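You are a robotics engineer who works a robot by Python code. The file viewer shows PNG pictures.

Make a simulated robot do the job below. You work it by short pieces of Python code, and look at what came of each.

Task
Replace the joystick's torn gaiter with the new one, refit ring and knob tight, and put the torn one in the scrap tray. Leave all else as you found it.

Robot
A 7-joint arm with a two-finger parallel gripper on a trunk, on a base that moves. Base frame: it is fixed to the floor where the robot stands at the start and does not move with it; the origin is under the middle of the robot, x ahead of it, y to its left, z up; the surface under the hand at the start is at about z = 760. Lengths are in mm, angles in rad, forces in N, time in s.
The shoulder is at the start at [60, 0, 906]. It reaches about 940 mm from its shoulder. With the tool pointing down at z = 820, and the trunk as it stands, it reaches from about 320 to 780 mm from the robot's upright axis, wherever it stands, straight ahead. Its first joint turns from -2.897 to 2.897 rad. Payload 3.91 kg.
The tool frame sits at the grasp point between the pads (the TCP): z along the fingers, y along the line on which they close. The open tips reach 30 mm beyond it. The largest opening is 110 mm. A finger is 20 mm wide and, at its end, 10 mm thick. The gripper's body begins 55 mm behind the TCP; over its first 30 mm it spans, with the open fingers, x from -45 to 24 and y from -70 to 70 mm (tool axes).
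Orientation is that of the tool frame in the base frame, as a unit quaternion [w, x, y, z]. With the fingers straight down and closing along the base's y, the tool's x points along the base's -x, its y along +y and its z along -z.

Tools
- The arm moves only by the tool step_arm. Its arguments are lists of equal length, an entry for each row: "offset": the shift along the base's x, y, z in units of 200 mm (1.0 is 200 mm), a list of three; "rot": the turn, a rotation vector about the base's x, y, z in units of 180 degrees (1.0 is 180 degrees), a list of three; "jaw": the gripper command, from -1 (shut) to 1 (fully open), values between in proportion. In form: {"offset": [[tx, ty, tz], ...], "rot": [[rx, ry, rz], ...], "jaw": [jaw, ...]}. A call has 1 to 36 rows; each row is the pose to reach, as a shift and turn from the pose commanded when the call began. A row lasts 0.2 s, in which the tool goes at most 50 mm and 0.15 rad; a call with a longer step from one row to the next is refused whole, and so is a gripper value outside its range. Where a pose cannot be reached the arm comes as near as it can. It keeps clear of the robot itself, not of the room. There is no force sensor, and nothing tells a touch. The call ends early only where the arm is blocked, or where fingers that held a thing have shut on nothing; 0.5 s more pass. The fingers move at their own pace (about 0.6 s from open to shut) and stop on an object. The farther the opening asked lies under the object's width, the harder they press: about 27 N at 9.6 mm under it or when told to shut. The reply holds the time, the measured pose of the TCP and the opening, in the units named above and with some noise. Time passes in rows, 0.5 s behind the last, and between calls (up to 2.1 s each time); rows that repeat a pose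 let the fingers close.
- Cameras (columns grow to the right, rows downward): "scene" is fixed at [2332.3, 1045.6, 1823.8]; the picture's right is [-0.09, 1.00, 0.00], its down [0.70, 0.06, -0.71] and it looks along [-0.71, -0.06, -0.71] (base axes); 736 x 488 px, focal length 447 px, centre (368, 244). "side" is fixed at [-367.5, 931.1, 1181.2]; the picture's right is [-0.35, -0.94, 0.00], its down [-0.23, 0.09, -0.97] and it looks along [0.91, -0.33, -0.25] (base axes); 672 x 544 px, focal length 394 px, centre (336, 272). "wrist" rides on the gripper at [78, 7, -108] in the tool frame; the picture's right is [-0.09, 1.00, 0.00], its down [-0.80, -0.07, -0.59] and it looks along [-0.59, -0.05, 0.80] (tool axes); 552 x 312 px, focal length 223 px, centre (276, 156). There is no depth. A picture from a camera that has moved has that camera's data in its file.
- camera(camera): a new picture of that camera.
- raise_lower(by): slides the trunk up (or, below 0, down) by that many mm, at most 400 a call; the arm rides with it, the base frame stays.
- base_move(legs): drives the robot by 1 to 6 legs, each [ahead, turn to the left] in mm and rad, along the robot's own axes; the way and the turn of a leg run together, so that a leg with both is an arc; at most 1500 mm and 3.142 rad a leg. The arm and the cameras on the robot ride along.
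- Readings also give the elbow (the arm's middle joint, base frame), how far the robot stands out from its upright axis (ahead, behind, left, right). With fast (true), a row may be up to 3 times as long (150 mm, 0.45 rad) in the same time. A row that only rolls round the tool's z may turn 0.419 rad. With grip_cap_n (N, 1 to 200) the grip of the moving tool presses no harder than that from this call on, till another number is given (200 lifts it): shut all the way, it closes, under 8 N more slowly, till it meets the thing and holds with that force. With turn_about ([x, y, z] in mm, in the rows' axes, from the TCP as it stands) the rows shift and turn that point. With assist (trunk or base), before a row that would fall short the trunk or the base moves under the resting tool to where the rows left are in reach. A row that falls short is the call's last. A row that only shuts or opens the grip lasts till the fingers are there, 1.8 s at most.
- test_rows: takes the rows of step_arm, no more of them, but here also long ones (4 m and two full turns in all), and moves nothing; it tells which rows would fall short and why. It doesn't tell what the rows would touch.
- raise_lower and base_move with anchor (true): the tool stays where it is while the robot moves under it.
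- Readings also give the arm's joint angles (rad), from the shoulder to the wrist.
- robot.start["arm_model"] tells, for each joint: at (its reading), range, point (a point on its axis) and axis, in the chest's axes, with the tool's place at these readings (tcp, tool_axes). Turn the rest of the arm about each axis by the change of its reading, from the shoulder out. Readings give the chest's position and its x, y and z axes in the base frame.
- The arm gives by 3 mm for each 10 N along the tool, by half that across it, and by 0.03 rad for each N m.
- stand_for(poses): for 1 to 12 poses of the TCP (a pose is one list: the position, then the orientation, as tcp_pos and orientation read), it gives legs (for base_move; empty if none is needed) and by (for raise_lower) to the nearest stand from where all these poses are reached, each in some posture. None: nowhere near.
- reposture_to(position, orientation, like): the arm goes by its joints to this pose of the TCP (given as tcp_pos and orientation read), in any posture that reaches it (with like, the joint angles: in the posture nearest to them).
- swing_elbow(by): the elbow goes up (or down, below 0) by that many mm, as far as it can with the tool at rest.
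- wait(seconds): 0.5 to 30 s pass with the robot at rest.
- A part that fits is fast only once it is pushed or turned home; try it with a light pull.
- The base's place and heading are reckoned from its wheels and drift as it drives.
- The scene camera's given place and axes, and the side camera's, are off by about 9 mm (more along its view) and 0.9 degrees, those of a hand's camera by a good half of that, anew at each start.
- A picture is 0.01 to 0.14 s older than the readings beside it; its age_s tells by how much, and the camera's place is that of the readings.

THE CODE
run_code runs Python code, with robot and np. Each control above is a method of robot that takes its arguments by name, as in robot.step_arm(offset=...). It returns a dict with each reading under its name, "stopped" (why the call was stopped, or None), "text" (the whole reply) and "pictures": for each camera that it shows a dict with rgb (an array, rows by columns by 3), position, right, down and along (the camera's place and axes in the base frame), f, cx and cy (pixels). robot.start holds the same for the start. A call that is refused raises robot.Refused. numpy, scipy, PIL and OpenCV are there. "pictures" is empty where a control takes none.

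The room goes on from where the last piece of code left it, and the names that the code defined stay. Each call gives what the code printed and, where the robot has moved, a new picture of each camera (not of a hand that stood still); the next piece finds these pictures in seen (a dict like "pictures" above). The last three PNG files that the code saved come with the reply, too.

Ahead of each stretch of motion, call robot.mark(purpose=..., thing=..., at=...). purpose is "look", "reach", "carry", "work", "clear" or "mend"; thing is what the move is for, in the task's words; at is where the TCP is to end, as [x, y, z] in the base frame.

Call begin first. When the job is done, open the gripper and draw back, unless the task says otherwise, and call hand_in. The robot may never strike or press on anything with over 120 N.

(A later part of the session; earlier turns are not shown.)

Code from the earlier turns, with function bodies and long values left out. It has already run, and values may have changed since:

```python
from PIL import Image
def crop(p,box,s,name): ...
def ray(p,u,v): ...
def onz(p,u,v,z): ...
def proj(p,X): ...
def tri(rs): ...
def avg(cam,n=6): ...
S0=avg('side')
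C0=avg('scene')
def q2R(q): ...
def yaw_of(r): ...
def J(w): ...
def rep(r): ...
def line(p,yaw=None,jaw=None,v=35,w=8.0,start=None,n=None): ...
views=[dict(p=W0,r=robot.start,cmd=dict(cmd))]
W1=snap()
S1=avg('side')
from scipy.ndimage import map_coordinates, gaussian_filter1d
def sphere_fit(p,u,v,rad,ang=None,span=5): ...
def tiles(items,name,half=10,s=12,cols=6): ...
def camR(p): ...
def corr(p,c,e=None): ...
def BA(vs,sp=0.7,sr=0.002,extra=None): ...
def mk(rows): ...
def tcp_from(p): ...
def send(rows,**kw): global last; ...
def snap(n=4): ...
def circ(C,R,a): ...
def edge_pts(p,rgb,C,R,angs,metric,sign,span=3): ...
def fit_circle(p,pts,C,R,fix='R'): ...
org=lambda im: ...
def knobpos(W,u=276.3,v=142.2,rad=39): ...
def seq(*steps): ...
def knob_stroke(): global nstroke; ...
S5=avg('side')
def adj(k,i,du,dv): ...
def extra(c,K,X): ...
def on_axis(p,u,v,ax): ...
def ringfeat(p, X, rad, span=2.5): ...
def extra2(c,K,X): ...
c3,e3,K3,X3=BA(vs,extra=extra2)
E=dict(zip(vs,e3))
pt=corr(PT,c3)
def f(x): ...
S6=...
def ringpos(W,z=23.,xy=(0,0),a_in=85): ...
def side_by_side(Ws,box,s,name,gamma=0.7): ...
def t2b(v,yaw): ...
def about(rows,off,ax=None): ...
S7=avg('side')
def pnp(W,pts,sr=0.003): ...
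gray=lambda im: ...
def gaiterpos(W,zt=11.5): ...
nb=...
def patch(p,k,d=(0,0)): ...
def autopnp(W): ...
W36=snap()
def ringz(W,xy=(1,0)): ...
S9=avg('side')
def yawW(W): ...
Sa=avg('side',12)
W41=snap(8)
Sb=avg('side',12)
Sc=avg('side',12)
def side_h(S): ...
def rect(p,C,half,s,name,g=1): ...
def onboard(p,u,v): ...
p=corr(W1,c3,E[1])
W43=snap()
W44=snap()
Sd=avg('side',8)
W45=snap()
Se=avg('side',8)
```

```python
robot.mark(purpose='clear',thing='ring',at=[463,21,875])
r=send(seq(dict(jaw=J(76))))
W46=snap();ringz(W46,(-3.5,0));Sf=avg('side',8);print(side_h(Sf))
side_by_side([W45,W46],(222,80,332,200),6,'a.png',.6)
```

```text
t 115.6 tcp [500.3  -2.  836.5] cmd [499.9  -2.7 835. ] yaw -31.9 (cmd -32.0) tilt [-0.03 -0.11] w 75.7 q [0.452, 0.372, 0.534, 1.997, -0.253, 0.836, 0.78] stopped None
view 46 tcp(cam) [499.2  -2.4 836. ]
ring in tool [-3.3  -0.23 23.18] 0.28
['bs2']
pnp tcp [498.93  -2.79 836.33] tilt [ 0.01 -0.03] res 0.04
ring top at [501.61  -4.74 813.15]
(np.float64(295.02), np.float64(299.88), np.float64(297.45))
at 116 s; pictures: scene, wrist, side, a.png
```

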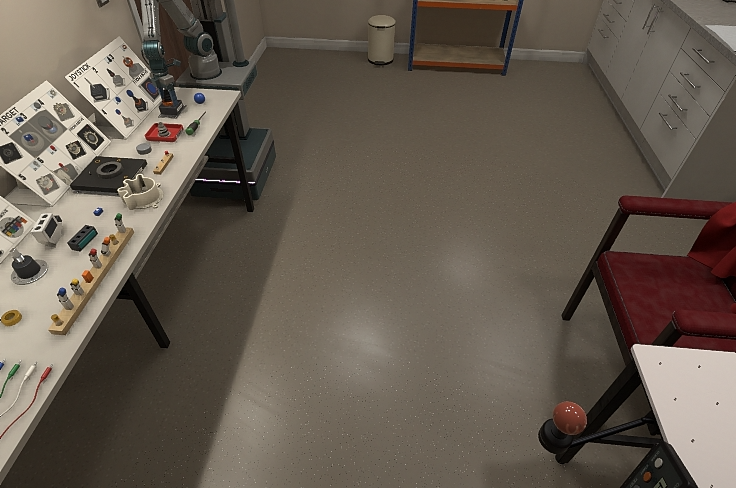

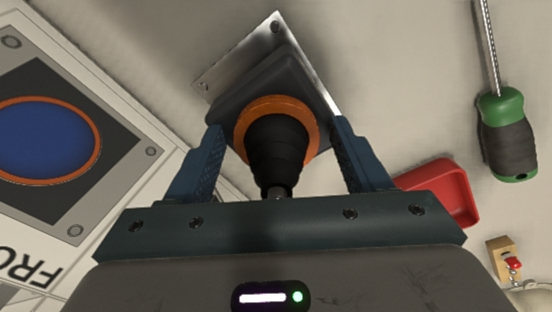

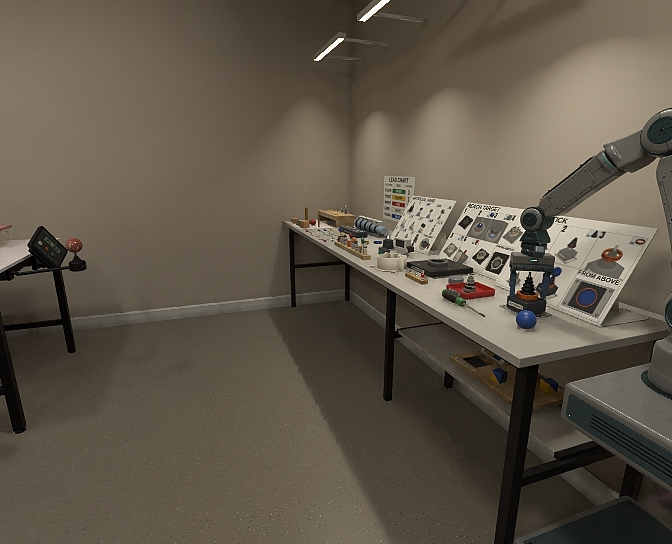

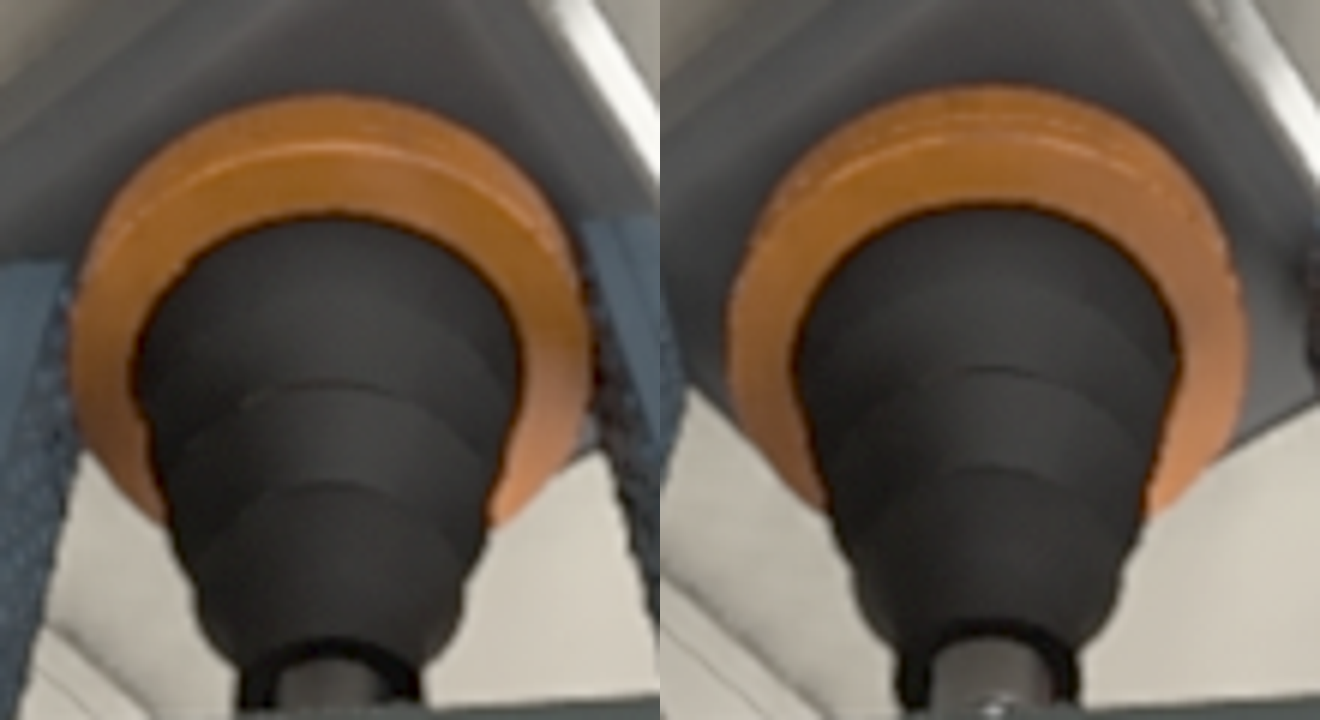

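```python
r=send(seq(dict(z=855,v=20),dict(p=[462,21,872],v=25)))
robot.mark(purpose='reach',thing='knob',at=[405,95,795])
r=send(seq(dict(p=[420,78,864],yaw=-8,v=30),dict(p=[405,95,838],yaw=0,jaw=J(70),v=20)))
W47=snap();q=proj(pt,[0,0,59]);Kt=knobpos(W47,q[0],q[1],30);side_by_side([W47],(196,50,356,200),5,'a.png')
for i in (3,14,15,17): knobpos(views[i]['p'])
```

```text
t 116.8 tcp [458.6  23.5 872.7] cmd [462.  21. 872.] yaw -31.9 (cmd -32.0) tilt [-0.03 -0.11] w 75.7 q [0.457, 0.218, 0.578, 2.08, -0.154, 0.885, 0.764] stopped None
t 118.3 tcp [402.2  95.1 839.2] cmd [405.  95. 838.] yaw 0.1 (cmd 0.0) tilt [-0.23 -0.  ] w 70.2 q [0.38, 0.182, 0.707, 2.26, -0.175, 0.747, 0.443] stopped None
view 47 tcp(cam) [401.8  96.4 839.1]
sphere [274.9337 114.3807   0.1356] rms 0.12 69
knob in tool [ 0.14 -0.77 59.65]
sphere [276.197  142.7187   0.1726] rms 0.68 65
knob in tool [ 1.54  0.18 15.04]
sphere [276.0515 142.8576   0.1723] rms 0.5 69
knob in tool [ 1.32  0.06 15.21]
sphere [276.1031 142.6675   0.1725] rms 0.1 68
knob in tool [ 1.52  0.11 15.13]
sphere [275.801  143.2814   0.1706] rms 0.57 69
knob in tool [ 0.3  -0.19 16.29]
at 118 s; pictures: scene, wrist, side, a.png
```

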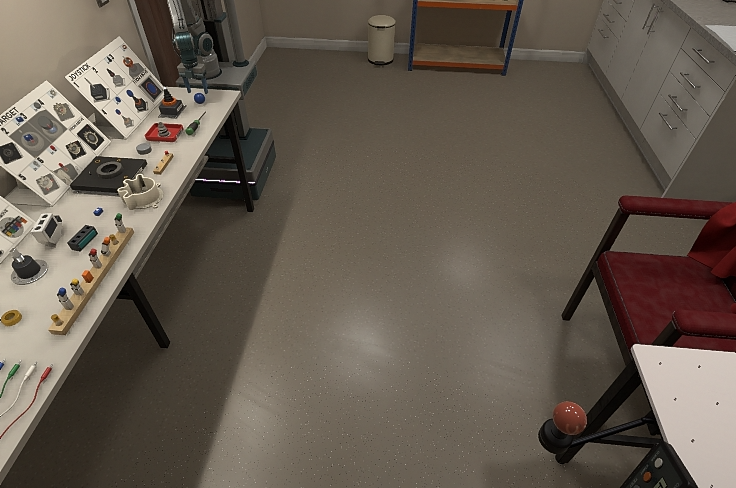

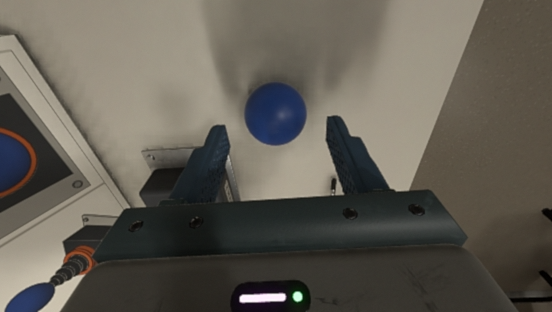

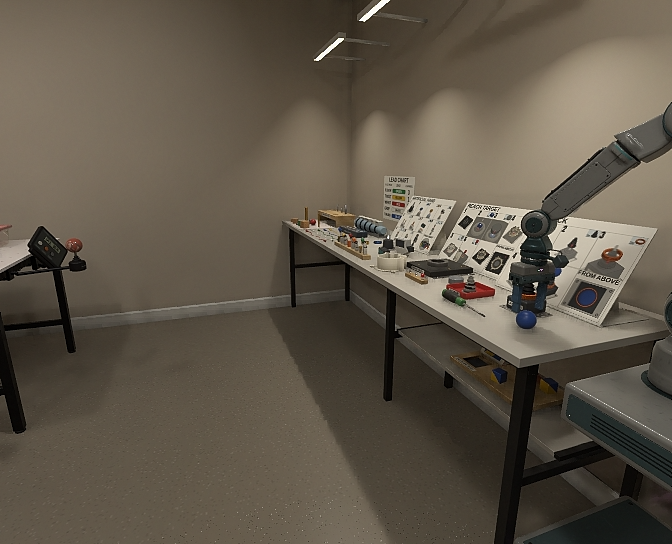

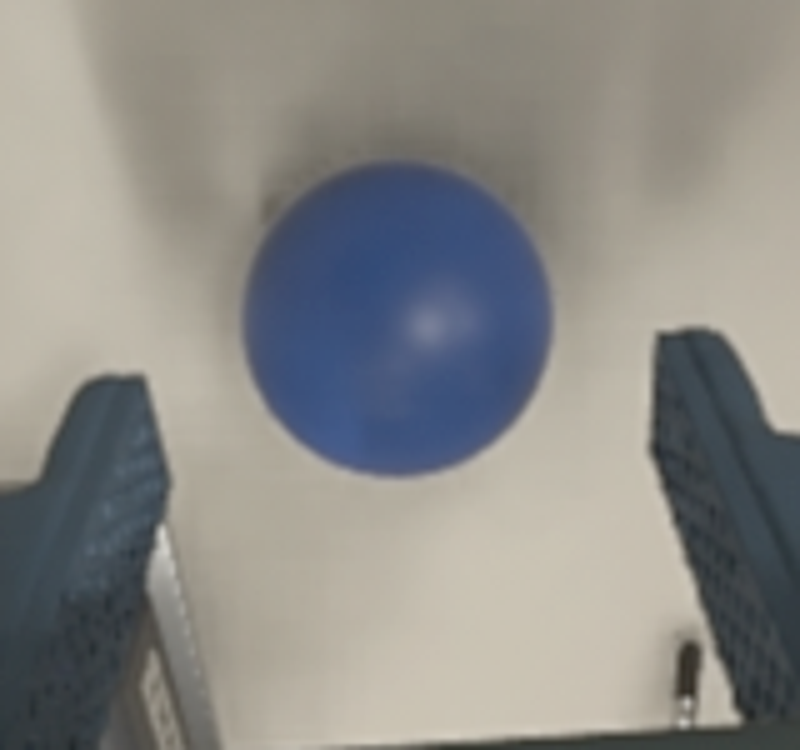

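```python
r=send(seq(dict(p=[405,94.4,806],jaw=J(64),v=17),dict(z=794,jaw=J(58),v=6),dict(jaw=-1)))
W48=snap();Kt=knobpos(W48)
if 48<r['grip_width']<52:
    rows=seq(dict(z=820,v=20),dict(p=[415,85,890],yaw=48),dict(p=[450,48,935],yaw=96),dict(p=[501.1,-3.4,934],yaw=152),dict(z=926,yaw=162))
    print(robot.test_rows(**mk(rows))['text'])
    robot.mark(purpose='carry',thing='knob',at=[501.1,-3.4,912])
    r=send(rows);print(r['text'])
    W49=snap(8);Kt=knobpos(W49);T,R,_=autopnp(W49);print('stud in tool',R.T@(X3['stud']-T))
    side_by_side([W49],(196,0,356,200),5,'a.png',.6)
    S10=avg('side');side_by_side([S5,S10],(505,245,552,305),14,'c.png',0.7)
    for i in (3,5,12,13,14):
        W=views[i]['p'];k=knobpos(W);T,R,_=autopnp(W);print(i,'knob at',(T+R@k).round(2))
```

```text
t 120.3 tcp [403.4  95.9 794.1] cmd [405.   94.4 794. ] yaw 0.1 (cmd 0.0) tilt [-0.11  0.11] w 50.2 q [0.337, 0.298, 0.681, 2.3, -0.323, 0.632, 0.579] stopped None
view 48 tcp(cam) [405.2  97.2 795.7]
sphere [276.1053 144.2394   0.1724] rms 0.87 65
knob in tool [ 0.62  0.03 14.63]
every row is in reach
t 125.4 tcp [500.6  -2.7 926.3] cmd [501.1  -3.4 926. ] yaw 162.1 (cmd 162.0) tilt [0. 0.] w 50.2 q [0.908, 0.391, 1.122, 1.869, -0.391, 1.126, -2.468] stopped None
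clock: 125.4
tcp_pos: [500.6, -2.7, 926.3]
orientation: [0.0, 0.988, -0.156, 0.0]
grip_width: 50.2
joint angles: [0.908, 0.391, 1.122, 1.869, -0.391, 1.126, -2.468]
elbow: [185.9, -107.3, 1251.5]
joints allow a turn about the tool's z of: [5.76, -1.222]
trunk travel left (down, up): [-351.0, 259.0]
robot x, y, heading: [1.2, -1.8, 0.0]
stands out: [599.0, 250.0, 258.0, 258.0]
chest position: [-0.3, 0.0, 906.8]
chest axes: [[1.0, 0.0, 0.0001], [0.0, 1.0, -0.0001], [-0.0001, 0.0001, 1.0]]
view 49 tcp(cam) [501.1  -0.7 928.3]
sphere [276.1116 143.7601   0.1748] rms 0.55 69
knob in tool [ 1.94  0.15 13.19]
['s3', 'sd', 'bs1', 'bs2']
pnp tcp [501.35  -2.02 927.92] tilt [-0.02  0.05] res 0.42
stud in tool [ 0.25510191  1.40388798 47.5022414 ]
sphere [276.197  142.7187   0.1726] rms 0.68 65
knob in tool [ 1.54  0.18 15.04]
['s3', 's4', 'sd', 'bs2', 'p5a', 'bk']
pnp tcp [501.72  -3.51 908.39] tilt [-0.17 -0.23] res 1.09
3 knob at [503.19  -3.26 893.35]
sphere [276.1613 142.7716   0.1726] rms 0.51 68
knob in tool [ 1.5   0.15 15.04]
['s3', 's4', 'sd', 'bs1', 'bs2', 'p5a']
pnp tcp [500.9   -3.34 909.48] tilt [-0.11 -0.21] res 0.57
5 knob at [502.27  -3.94 894.44]
sphere [276.1424 143.19     0.1726] rms 0.57 69
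knob in tool [ 1.26  0.12 14.9 ]
['s3', 's4', 'sd', 'bs1', 'bs2', 'p5a']
pnp tcp [501.19  -3.48 912.96] tilt [0.08 0.09] res 0.55
12 knob at [502.4   -3.89 898.05]
sphere [276.1573 142.6934   0.1725] rms 0.66 66
knob in tool [ 1.51  0.15 15.12]
['s3', 's4', 'sd', 'bs2', 'p5a', 'bk']
pnp tcp [501.86  -3.41 913.04] tilt [-0.31 -0.09] res 1.1
13 knob at [503.25  -3.11 897.91]
sphere [276.0515 142.8576   0.1723] rms 0.5 69
knob in tool [ 1.32  0.06 15.21]
['s3', 'sd', 'bs1', 'bs2', 'p5a']
pnp tcp [500.05  -2.18 920.17] tilt [ 0.01 -0.11] res 0.52
14 knob at [501.31  -2.6  904.96]
at 125 s; pictures: scene, wrist, side, a.png, c.png
```

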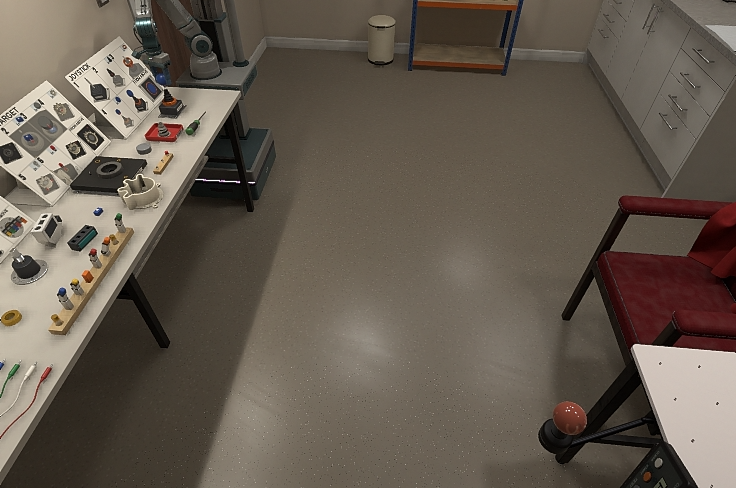

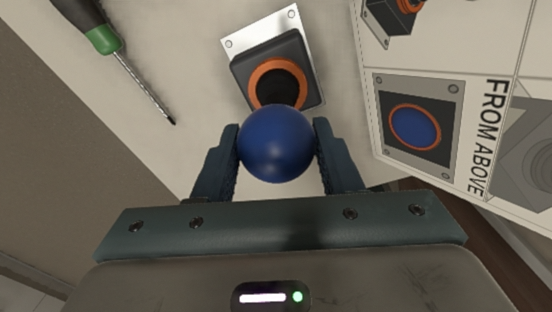

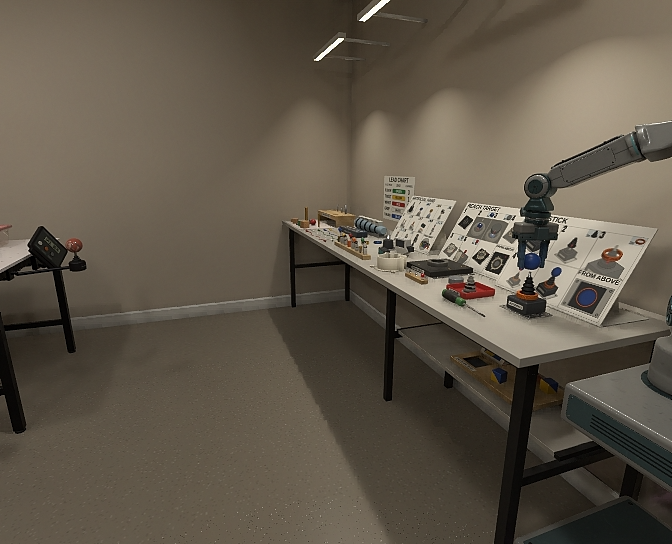

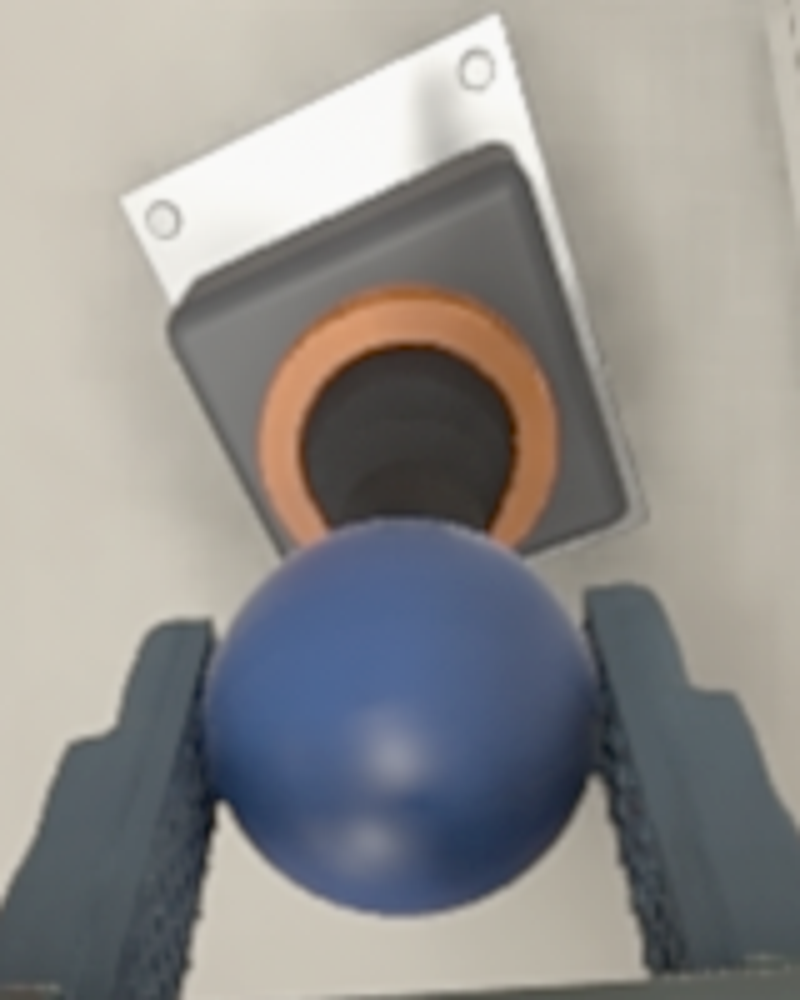

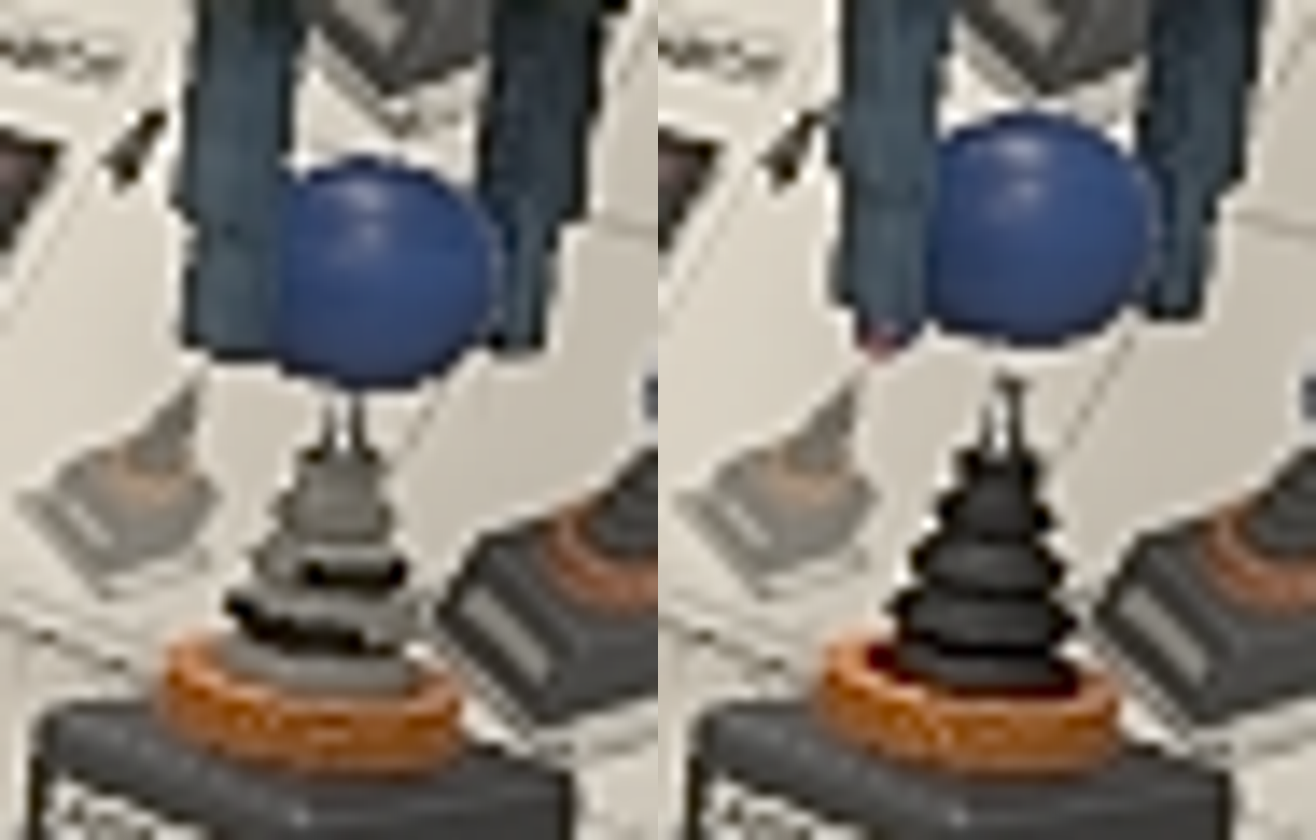

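```python
def knobat(W):
    k=knobpos(W);T,R,_=autopnp(W);Q=T+R@k;print('KNOB at',Q.round(2));return Q
r=send(seq(dict(p=[500.3,-4.5,919],v=4),dict(z=911.5,v=2.5)))
W50=snap();Q=knobat(W50)
S10=avg('side');side_by_side([S5,S10],(505,245,552,305),14,'c.png',0.7)
```

```text
t 126.7 tcp [499.   -2.6 912.3] cmd [500.3  -4.5 911.5] yaw 161.9 (cmd 162.0) tilt [-0.24 -0.08] w 50.2 q [0.901, 0.403, 1.108, 1.901, -0.407, 1.086, -2.454] stopped None
view 50 tcp(cam) [500.2  -2.1 912.3]
sphere [276.0596 143.4839   0.1756] rms 0.57 69
knob in tool [ 2.45  0.16 12.75]
['s3', 'sd', 'bs1', 'bs2', 'p5a']
pnp tcp [500.18  -3.39 913.56] tilt [0.19 0.07] res 0.58
KNOB at [502.5   -4.29 900.82]
at 127 s; pictures: scene, wrist, side, c.png
```

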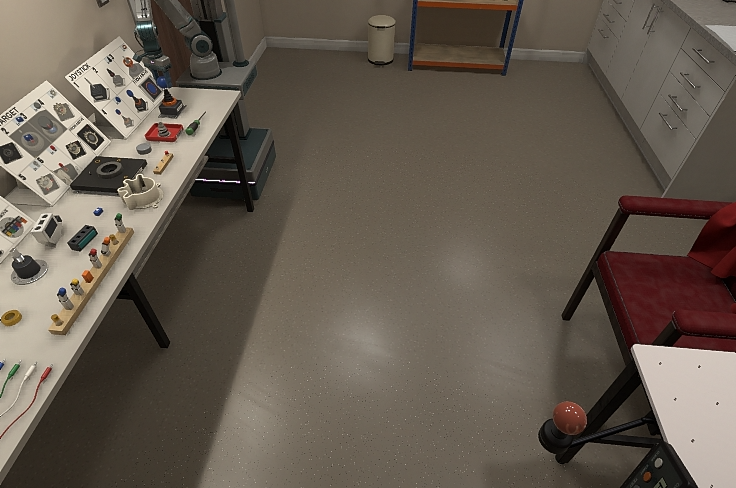

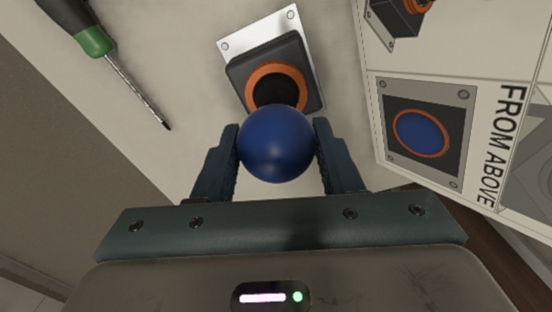

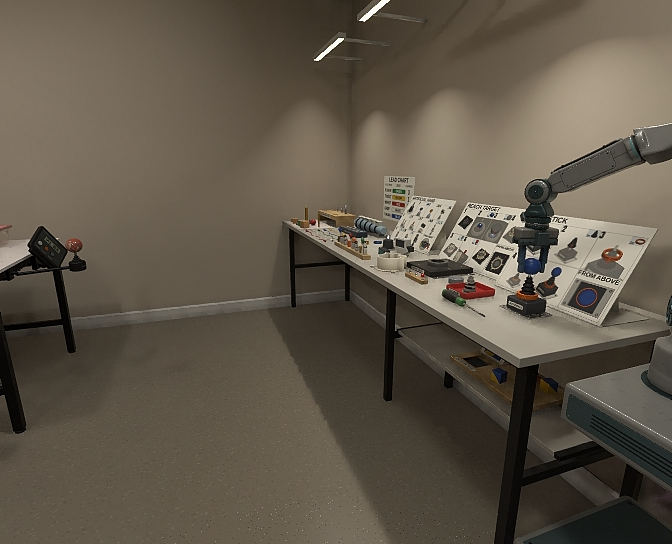

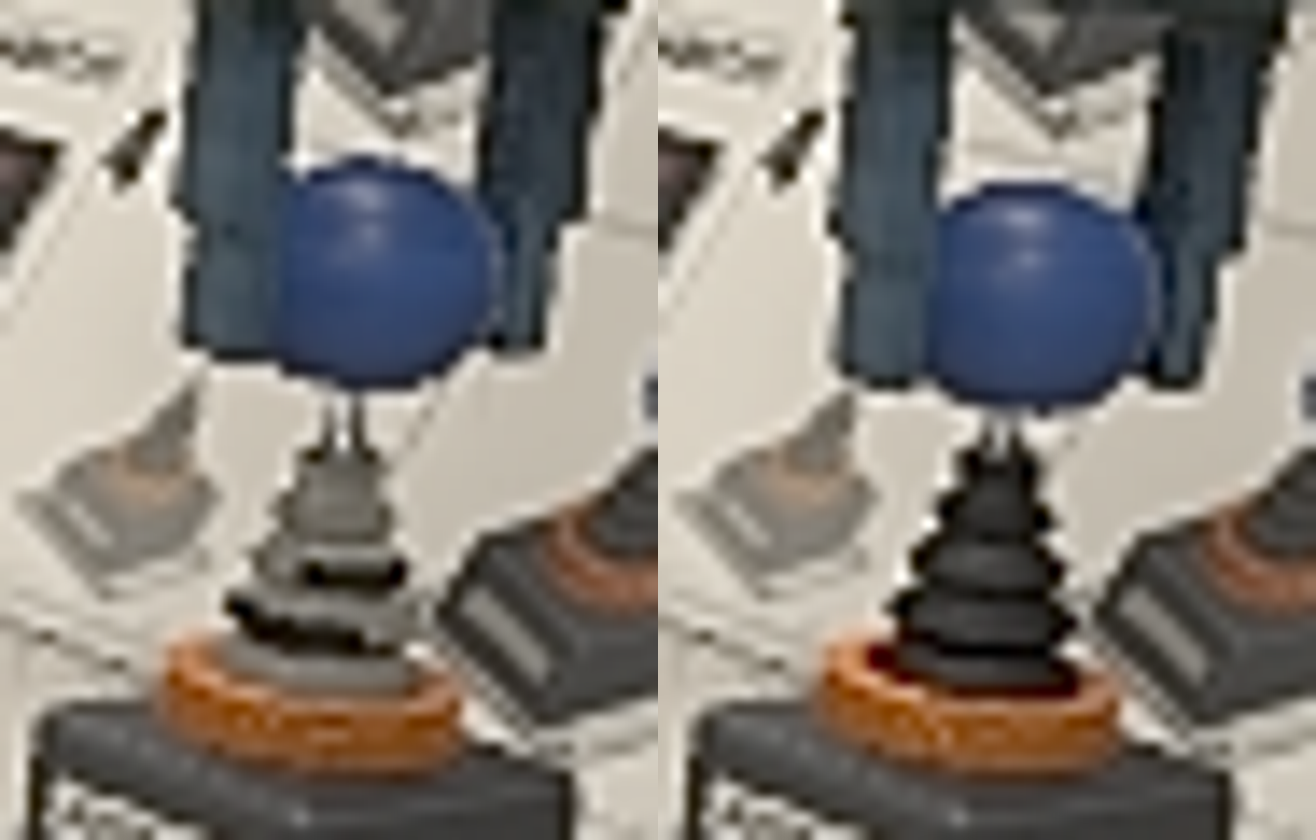

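```python
def onax(rows,ox=0.0):
    out=[]
    for p,y,j in rows:
        a=np.radians(y);out.append((np.array([501.4+(0.8+ox)*np.cos(a),np.interp(y,[-162,0,162],[-3.0,-3.3,-4.3])+ox*np.sin(a),p[2]]),y,j))
    return out
robot.mark(purpose='work',thing='knob',at=[501.1,-3.4,907])
r=send(seq(dict(z=907.5,v=2)))
W=snap();Q=knobat(W)
if Q[2]<900:
    r=send(onax(seq(dict(yaw=154),dict(z=906,yaw=-162,w=18)),0.4))
    W=snap();Q=knobat(W)
    S10=avg('side');side_by_side([S1,S10],(505,245,552,305),14,'c.png',0.7)
```

```text
t 127.4 tcp [499.2  -3.3 911.6] cmd [500.3  -4.5 907.5] yaw 161.9 (cmd 162.0) tilt [-0.24 -0.08] w 50.2 q [0.897, 0.408, 1.105, 1.899, -0.412, 1.084, -2.452] stopped None
view 51 tcp(cam) [499.7  -2.8 911.7]
sphere [276.1262 143.321    0.1753] rms 0.54 69
knob in tool [ 2.42  0.2  12.99]
['s3', 'sd', 'bs1', 'bs2', 'p5a']
pnp tcp [500.74  -3.45 912.02] tilt [0.09 0.11] res 0.53
KNOB at [502.99  -4.36 899.03]
t 131.7 tcp [499.5  -4.5 909.7] cmd [500.3  -3.1 906. ] yaw -162.1 (cmd -162.0) tilt [ 0.02 -0.11] w 50.2 q [0.061, 0.23, 0.059, 1.899, -0.014, 1.016, 2.831] stopped None
view 52 tcp(cam) [500.2  -3.3 910.7]
sphere [276.1227 143.1581   0.1756] rms 0.64 66
knob in tool [ 2.64  0.22 12.84]
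['s3', 's4', 'sd', 'bs2', 'p5a', 'bk']
pnp tcp [501.69  -3.49 910.98] tilt [-0.41  0.02] res 1.1
KNOB at [504.17  -2.87 898.13]
at 132 s; pictures: scene, wrist, side, c.png
```

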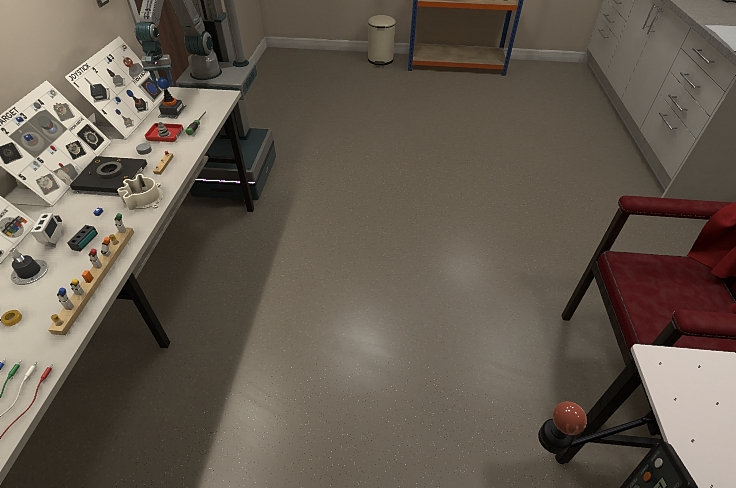

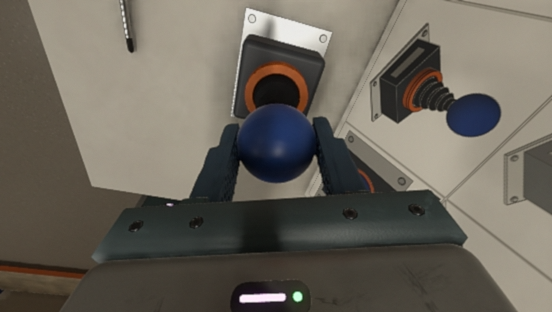

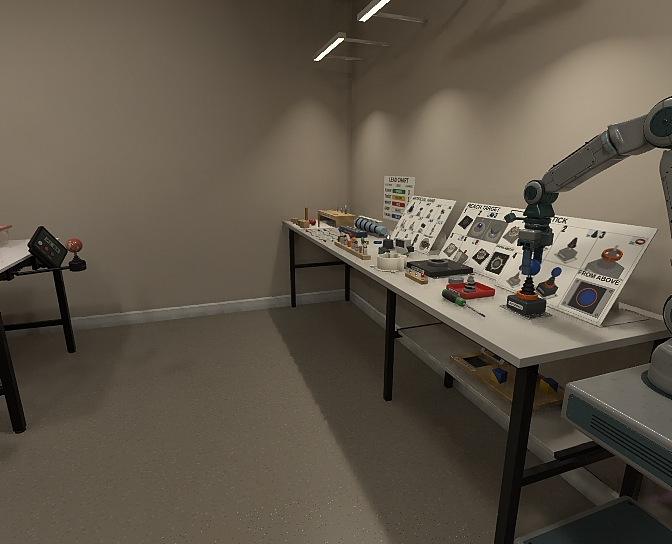

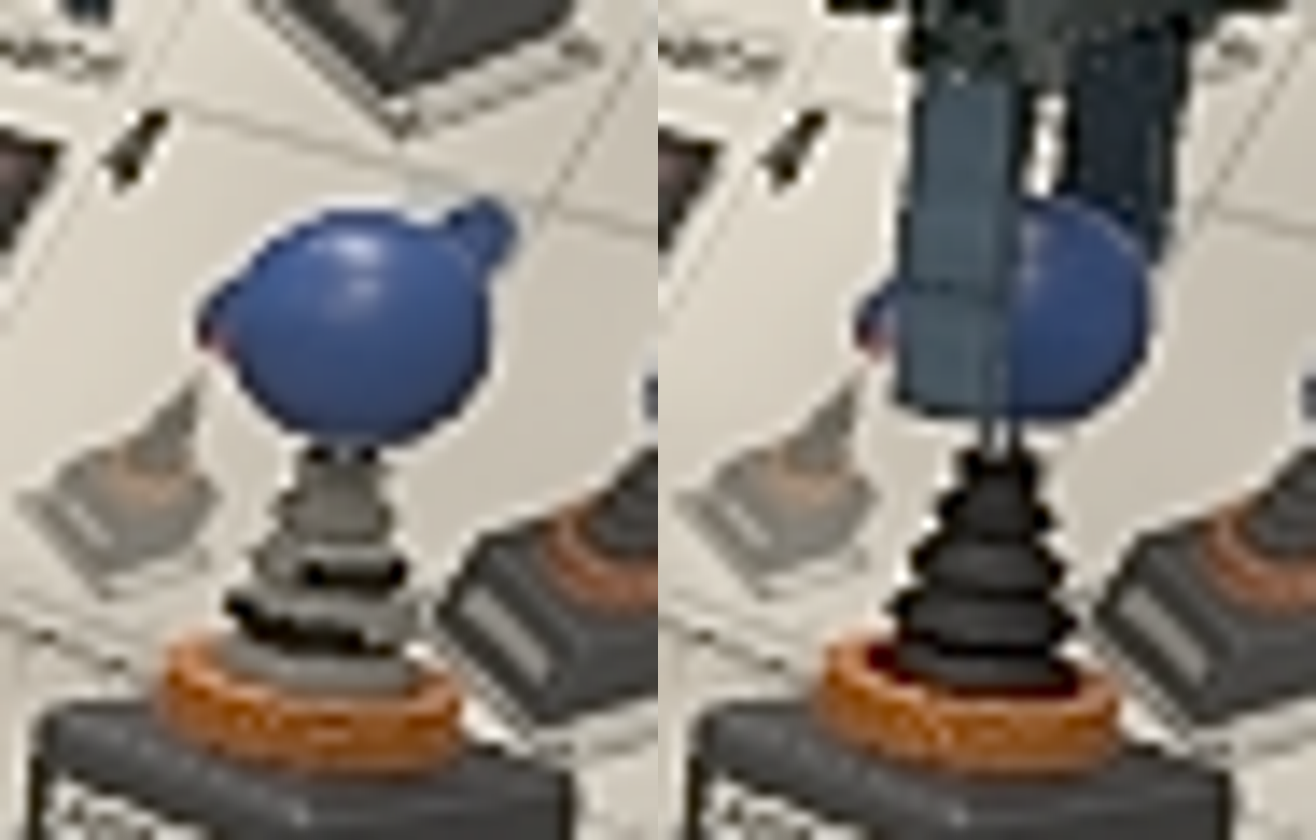

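```python
import io,contextlib
def kz(W):
    # knob height: centre on the joystick axis, outline from the half that lies against the table
    with contextlib.redirect_stdout(io.StringIO()):
        T,R,p=autopnp(W)
        k=sphere_fit(W,276.2,143,39,list(range(35,146,3))+list(range(208,226,2))+list(range(312,328,2)))
    o,d=ray(pt,k[0]+.5,k[1]+.5);K=o+d*25.2/np.sin(k[2]);Q=T+R@K
    print('TCP',T.round(2),'knob tool',K.round(2),'knob',Q.round(2));return T,Q
for i in (3,5,7,8,9,10,11,12,13,51,52): kz(views[i]['p'])
zc=908.5
for s in range(3):
    r=send(seq(dict(z=zc,jaw=J(50)),dict(jaw=J(64)))+onax(line([0,0,zc],162,w=23,start=([0,0,zc],-162,J(64))))+onax([([0,0,zc],162,-1)]))
    if r['stopped']: break
    T0,Q0=kz(snap())
    r=send(onax(seq(dict(z=zc-2.2,yaw=-162,w=18))))
    T1,Q1=kz(snap());print('descent',round(T0[2]-T1[2],2));zc-=1.13
    if r['stopped'] or T0[2]-T1[2]<0.4: break
S10=avg('side');side_by_side([S1,S10],(505,245,552,305),14,'c.png',0.7)
```

```text
TCP [501.72  -3.51 908.39] knob tool [ 0.35  0.19 16.39] knob [502.06  -3.64 892.  ]
TCP [500.9   -3.34 909.48] knob tool [ 0.55 -0.08 16.14] knob [501.42  -3.47 893.34]
TCP [502.36  -3.39 910.36] knob tool [ 0.11  0.17 17.13] knob [502.4   -3.56 893.23]
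TCP [501.15  -3.36 911.49] knob tool [ 0.23 -0.08 16.93] knob [501.4   -3.38 894.56]
TCP [501.74  -3.59 912.66] knob tool [ 0.5   0.08 18.22] knob [502.15  -3.53 894.43]
TCP [500.86  -3.24 913.75] knob tool [ 0.44 -0.16 18.24] knob [501.25  -3.22 895.51]
TCP [502.19  -3.59 911.78] knob tool [ 0.24  0.16 16.12] knob [502.38  -3.61 895.66]
TCP [501.19  -3.48 912.96] knob tool [ 0.35 -0.06 15.97] knob [501.56  -3.49 896.98]
TCP [501.86  -3.41 913.04] knob tool [ 0.35  0.07 16.44] knob [502.13  -3.39 896.6 ]
TCP [500.74  -3.45 912.02] knob tool [ 1.1  -0.03 14.41] knob [501.81  -3.73 897.61]
TCP [501.69  -3.49 910.98] knob tool [ 0.78  0.16 14.79] knob [502.37  -3.39 896.19]
t 136.5 tcp [500.1  -3.2 910. ] cmd [500.6  -4.3 908.5] yaw 162.1 (cmd 162.0) tilt [0.02 0.11] w 50.1 q [0.867, 0.398, 1.066, 1.897, -0.398, 1.079, -2.468] stopped None
view 53 tcp(cam) [500.3  -2.8 910.6]
TCP [501.37  -3.76 910.97] knob tool [ 0.28 -0.04 14.6 ] knob [501.66  -3.84 896.37]
t 140.6 tcp [500.4  -3.2 908.4] cmd [500.6  -3.  906.3] yaw -162.4 (cmd -162.0) tilt [-0.26  0.19] w 50.1 q [0.098, 0.23, 0.105, 1.901, -0.031, 1.009, 2.855] stopped None
view 54 tcp(cam) [500.8  -3.2 909.7]
TCP [502.25  -3.29 910.  ] knob tool [ 0.38  0.14 14.6 ] knob [502.61  -3.36 895.39]
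descent 0.97
t 145.3 tcp [500.6  -2.4 907.8] cmd [500.6  -4.3 907.4] yaw 162.1 (cmd 162.0) tilt [0.02 0.11] w 49.3 q [0.86, 0.396, 1.056, 1.901, -0.393, 1.073, -2.475] stopped None
view 55 tcp(cam) [499.9  -2.7 908.2]
TCP [501.31  -3.5  909.1 ] knob tool [ 0.25 -0.12 14.13] knob [501.57  -3.49 894.97]
t 149.4 tcp [500.5  -3.5 905.8] cmd [500.6  -3.  905.2] yaw -162.4 (cmd -162.0) tilt [-0.04  0.23] w 49.3 q [0.038, 0.234, 0.037, 1.901, -0.014, 1.009, 2.838] stopped None
view 56 tcp(cam) [501.6  -3.2 906.1]
TCP [502.3   -3.22 908.05] knob tool [ 0.42  0.11 14.08] knob [502.63  -3.26 893.97]
descent 1.05
t 154.0 tcp [499.7  -4.3 907.7] cmd [500.6  -4.3 906.2] yaw 161.9 (cmd 162.0) tilt [0.13 0.1 ] w 49.3 q [0.843, 0.389, 1.033, 1.902, -0.382, 1.068, -2.48] stopped None
view 57 tcp(cam) [501.8  -2.9 907.1]
TCP [501.31  -3.48 907.43] knob tool [ 0.43 -0.1  13.6 ] knob [501.69  -3.55 893.83]
t 158.0 tcp [501.4  -2.7 905.3] cmd [500.6  -3.  904. ] yaw -162.3 (cmd -162.0) tilt [-0.24  0.08] w 49.3 q [0.073, 0.232, 0.077, 1.909, -0.024, 0.997, 2.847] stopped None
view 58 tcp(cam) [500.2  -4.5 905.9]
TCP [501.79  -3.56 906.44] knob tool [ 0.38  0.13 13.73] knob [502.19  -3.6  892.71]
descent 0.99
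at 158 s; pictures: scene, wrist, side, c.png
```

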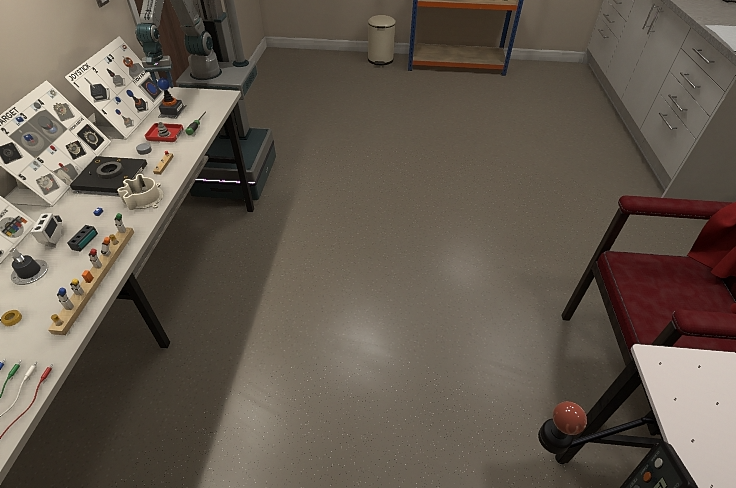

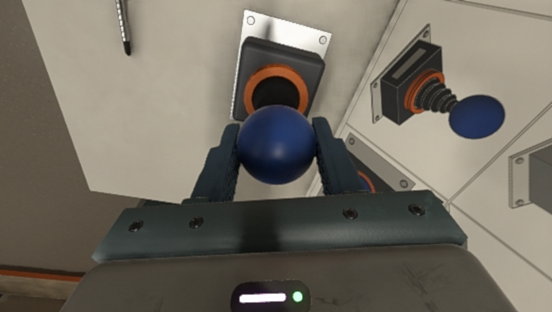

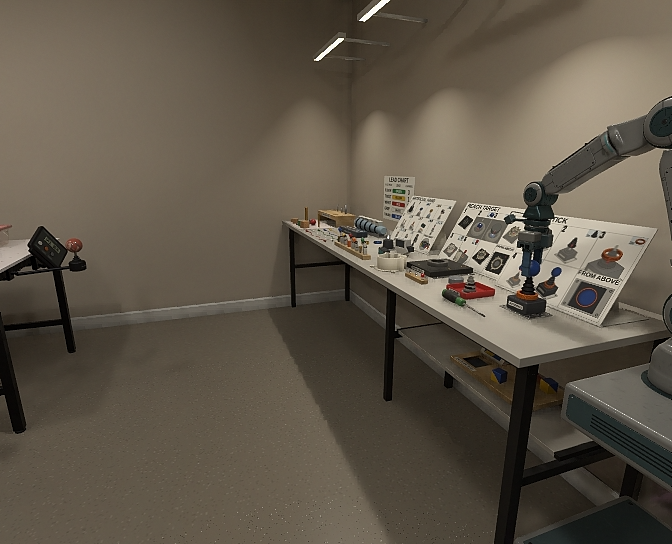

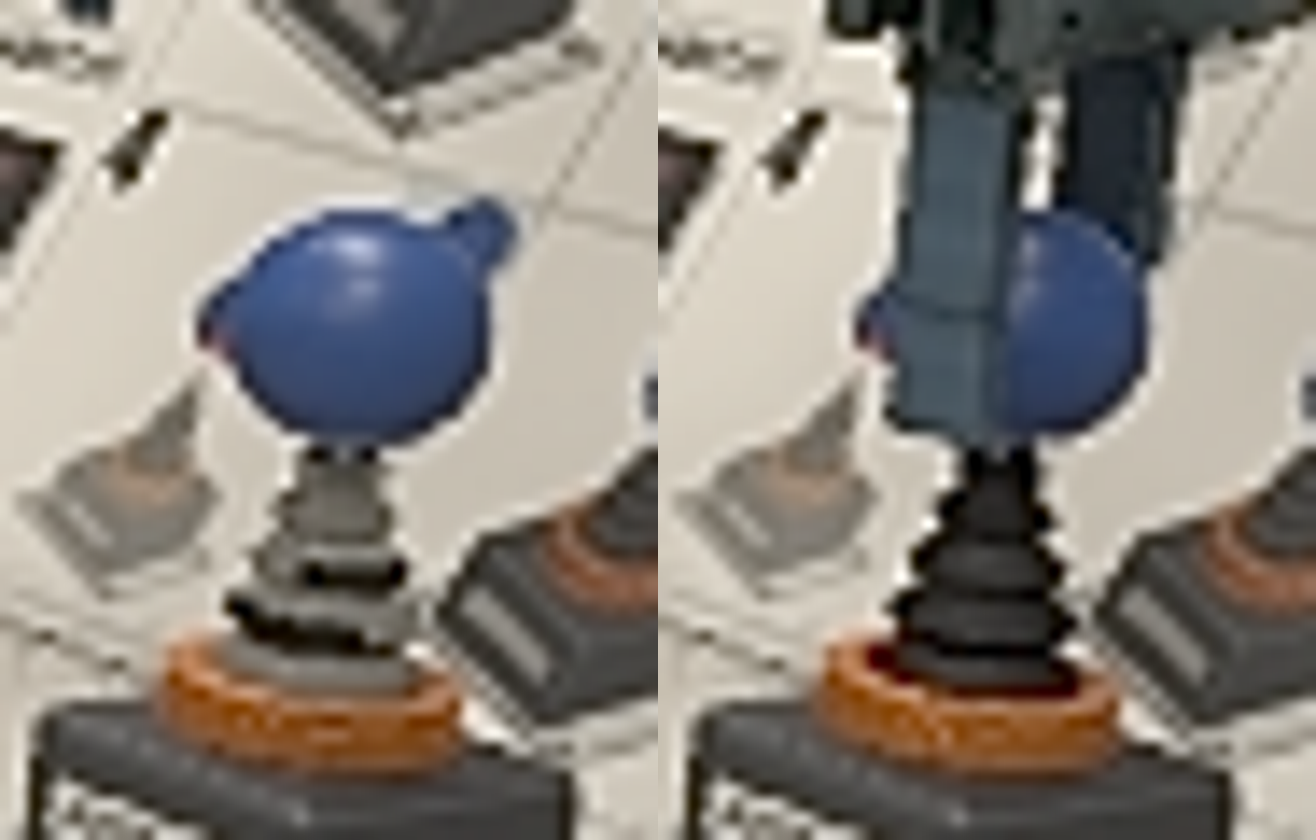

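```python
zc=905.1
r=send(seq(dict(z=zc,jaw=J(50)),dict(jaw=J(64)))+onax(line([0,0,zc],162,w=23,start=([0,0,zc],-162,J(64))))+onax([([0,0,zc],162,-1)]))
w0=r['grip_width'];T0,Q0=kz(snap())
for y in (18,-42,-102,-162):
    r=send(onax(seq(dict(z=zc-0.5-(162-y)/360*1.25,yaw=y,w=18 if y==18 else 12))))
    T1,Q1=kz(snap());lag=(yaw_of(r)[0]-y+180)%360-180;print('lag',lag,'dw',r['grip_width']-w0)
    if r['stopped'] or lag>0.7 or abs(r['grip_width']-w0)>0.35: break
```

```text
t 162.7 tcp [501.1  -2.2 905.4] cmd [500.6  -4.3 905.1] yaw 162.2 (cmd 162.0) tilt [-0.19  0.26] w 49.7 q [0.85, 0.391, 1.04, 1.908, -0.391, 1.061, -2.477] stopped None
view 59 tcp(cam) [500.6  -3.9 906.5]
TCP [500.84  -3.41 906.47] knob tool [ 0.64 -0.12 13.76] knob [501.51  -3.54 892.71]
t 164.7 tcp [502.7  -3.8 906.3] cmd [502.2  -3.4 904.1] yaw 18.4 (cmd 18.0) tilt [0. 0.] w 49.7 q [0.431, 0.265, 0.496, 1.902, -0.145, 1.011, -0.194] stopped None
view 60 tcp(cam) [502.6  -2.2 904. ]
TCP [501.27  -3.4  905.68] knob tool [ 0.77 -0.09 13.51] knob [500.58  -3.7  892.16]
lag 0.41593810743887616 dw 0.0
t 166.1 tcp [500.4  -3.8 906. ] cmd [502.   -3.2 903.9] yaw -40.6 (cmd -42.0) tilt [0.04 0.11] w 50.1 q [0.319, 0.25, 0.365, 1.904, -0.106, 1.009, 0.801] stopped None
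view 61 tcp(cam) [501.5  -2.3 905.4]
TCP [500.45  -3.2  905.1 ] knob tool [-0.22  0.08 13.58] knob [500.64  -3.3  891.51]
lag 1.3975373066285215 dw 0.3999999999999986
at 166 s; pictures: scene, wrist, side
```

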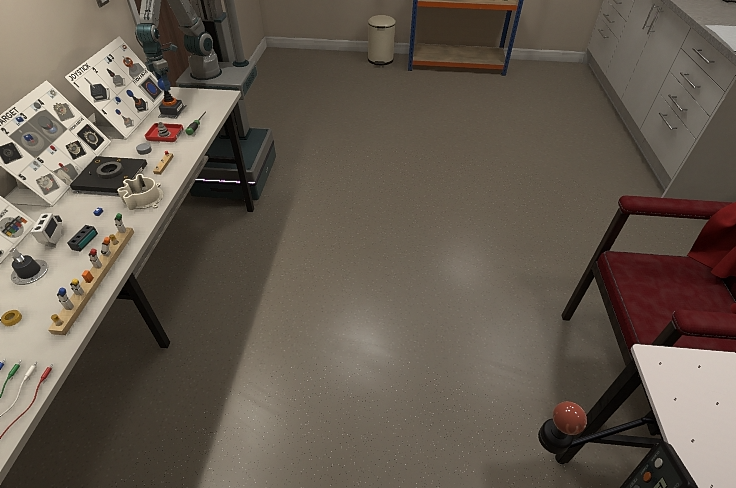

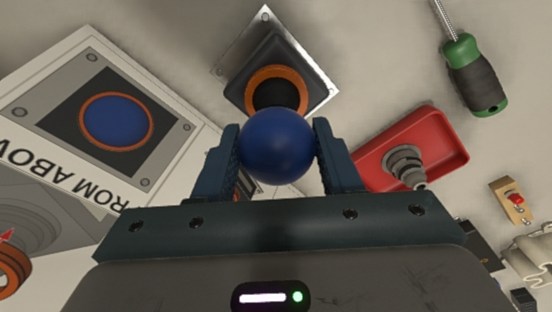

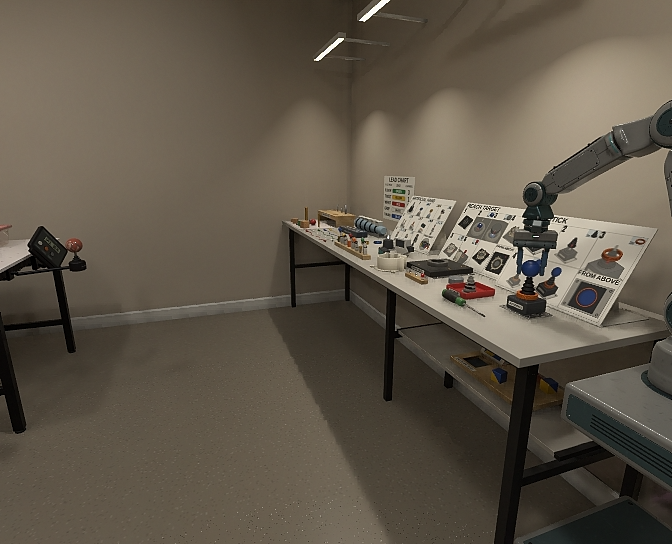

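```python
r=send(onax(seq(dict(yaw=-56,w=7))));T1,Q1=kz(snap())
r=send(seq(dict(z=907,v=1.6)));T2,Q2=kz(snap())
```

```text
t 166.9 tcp [500.9  -4.3 906.2] cmd [501.8  -3.2 903.9] yaw -55.4 (cmd -56.0) tilt [0.31 0.35] w 50.0 q [0.281, 0.25, 0.321, 1.899, -0.098, 1.012, 1.049] stopped None
view 62 tcp(cam) [501.8  -2.7 906.1]
TCP [501.07  -3.2  905.94] knob tool [ 0.37  0.14 14.47] knob [500.91  -2.88 891.47]
t 167.3 tcp [501.6  -3.9 905.5] cmd [501.8  -3.2 907. ] yaw -55.4 (cmd -56.0) tilt [0.31 0.1 ] w 50.0 q [0.281, 0.25, 0.319, 1.899, -0.096, 1.014, 1.051] stopped None
view 63 tcp(cam) [502.4  -2.5 905.9]
TCP [501.04  -2.93 905.87] knob tool [ 0.24  0.26 14.96] knob [501.03  -2.66 890.91]
at 167 s; pictures: scene, wrist, side
```

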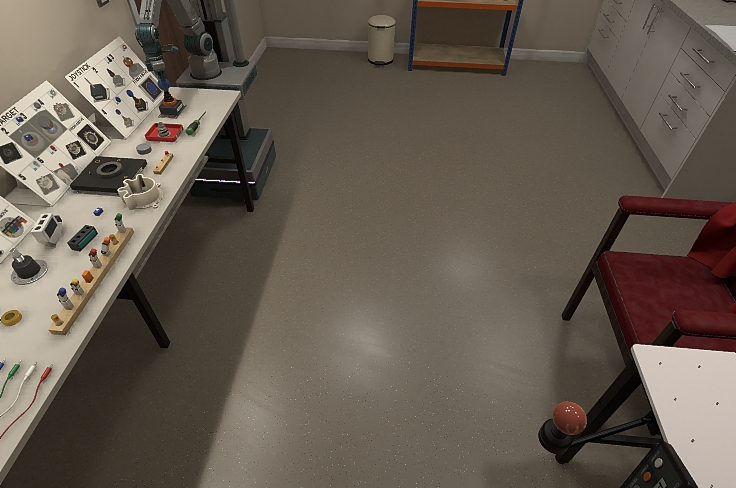

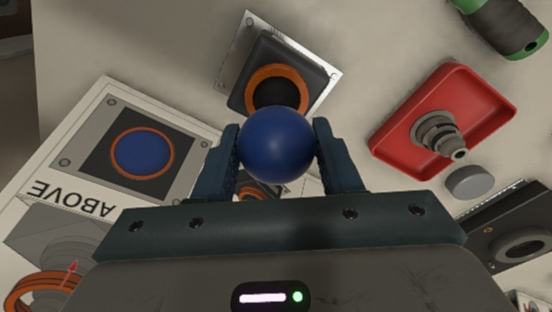

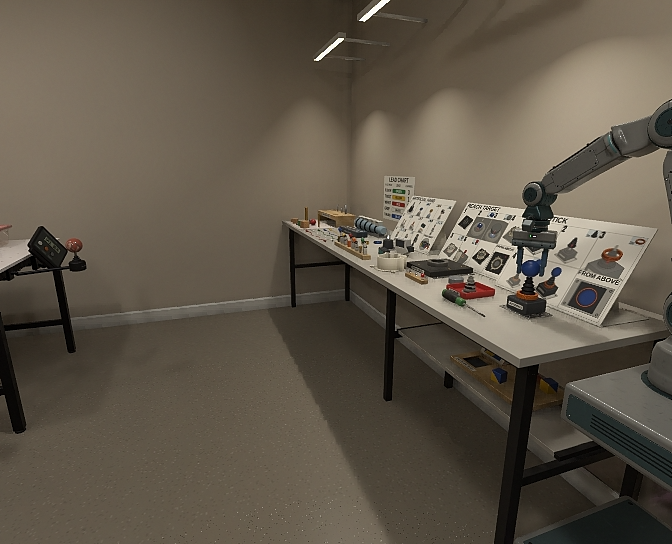

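```python
robot.mark(purpose='clear',thing='knob',at=[480,35,1000])
r=send(seq(dict(jaw=J(72)),dict(z=960,jaw=J(95),v=27),dict(p=[480,35,1000],jaw=1,v=30)))
Wf=snap();crop(Wf,(0,0,552,312),2.8,'a.png')
Sg=avg('side',8);print(side_h(S1),side_h(Sg));side_by_side([S1,Sg],(435,250,565,352),6,'b.png',0.7)
Cg=avg('scene');side_by_side([C0,Cg],(60,30,250,215),4,'c.png',0.8)
```

```text
t 169.0 tcp [ 478.4   34.9 1001.6] cmd [ 480.   35. 1000.] yaw -56.2 (cmd -56.0) tilt [-0.25  0.26] w 110.1 q [0.236, 0.106, 0.347, 1.789, -0.044, 1.251, 1.103] stopped None
view 64 tcp(cam) [ 479.7   34.5 1003.1]
(np.float64(294.76), np.float64(299.8), np.float64(297.24)) (np.float64(294.96), np.float64(299.82), np.float64(297.39))
at 169 s; pictures: scene, wrist, side, a.png, b.png, c.png
```

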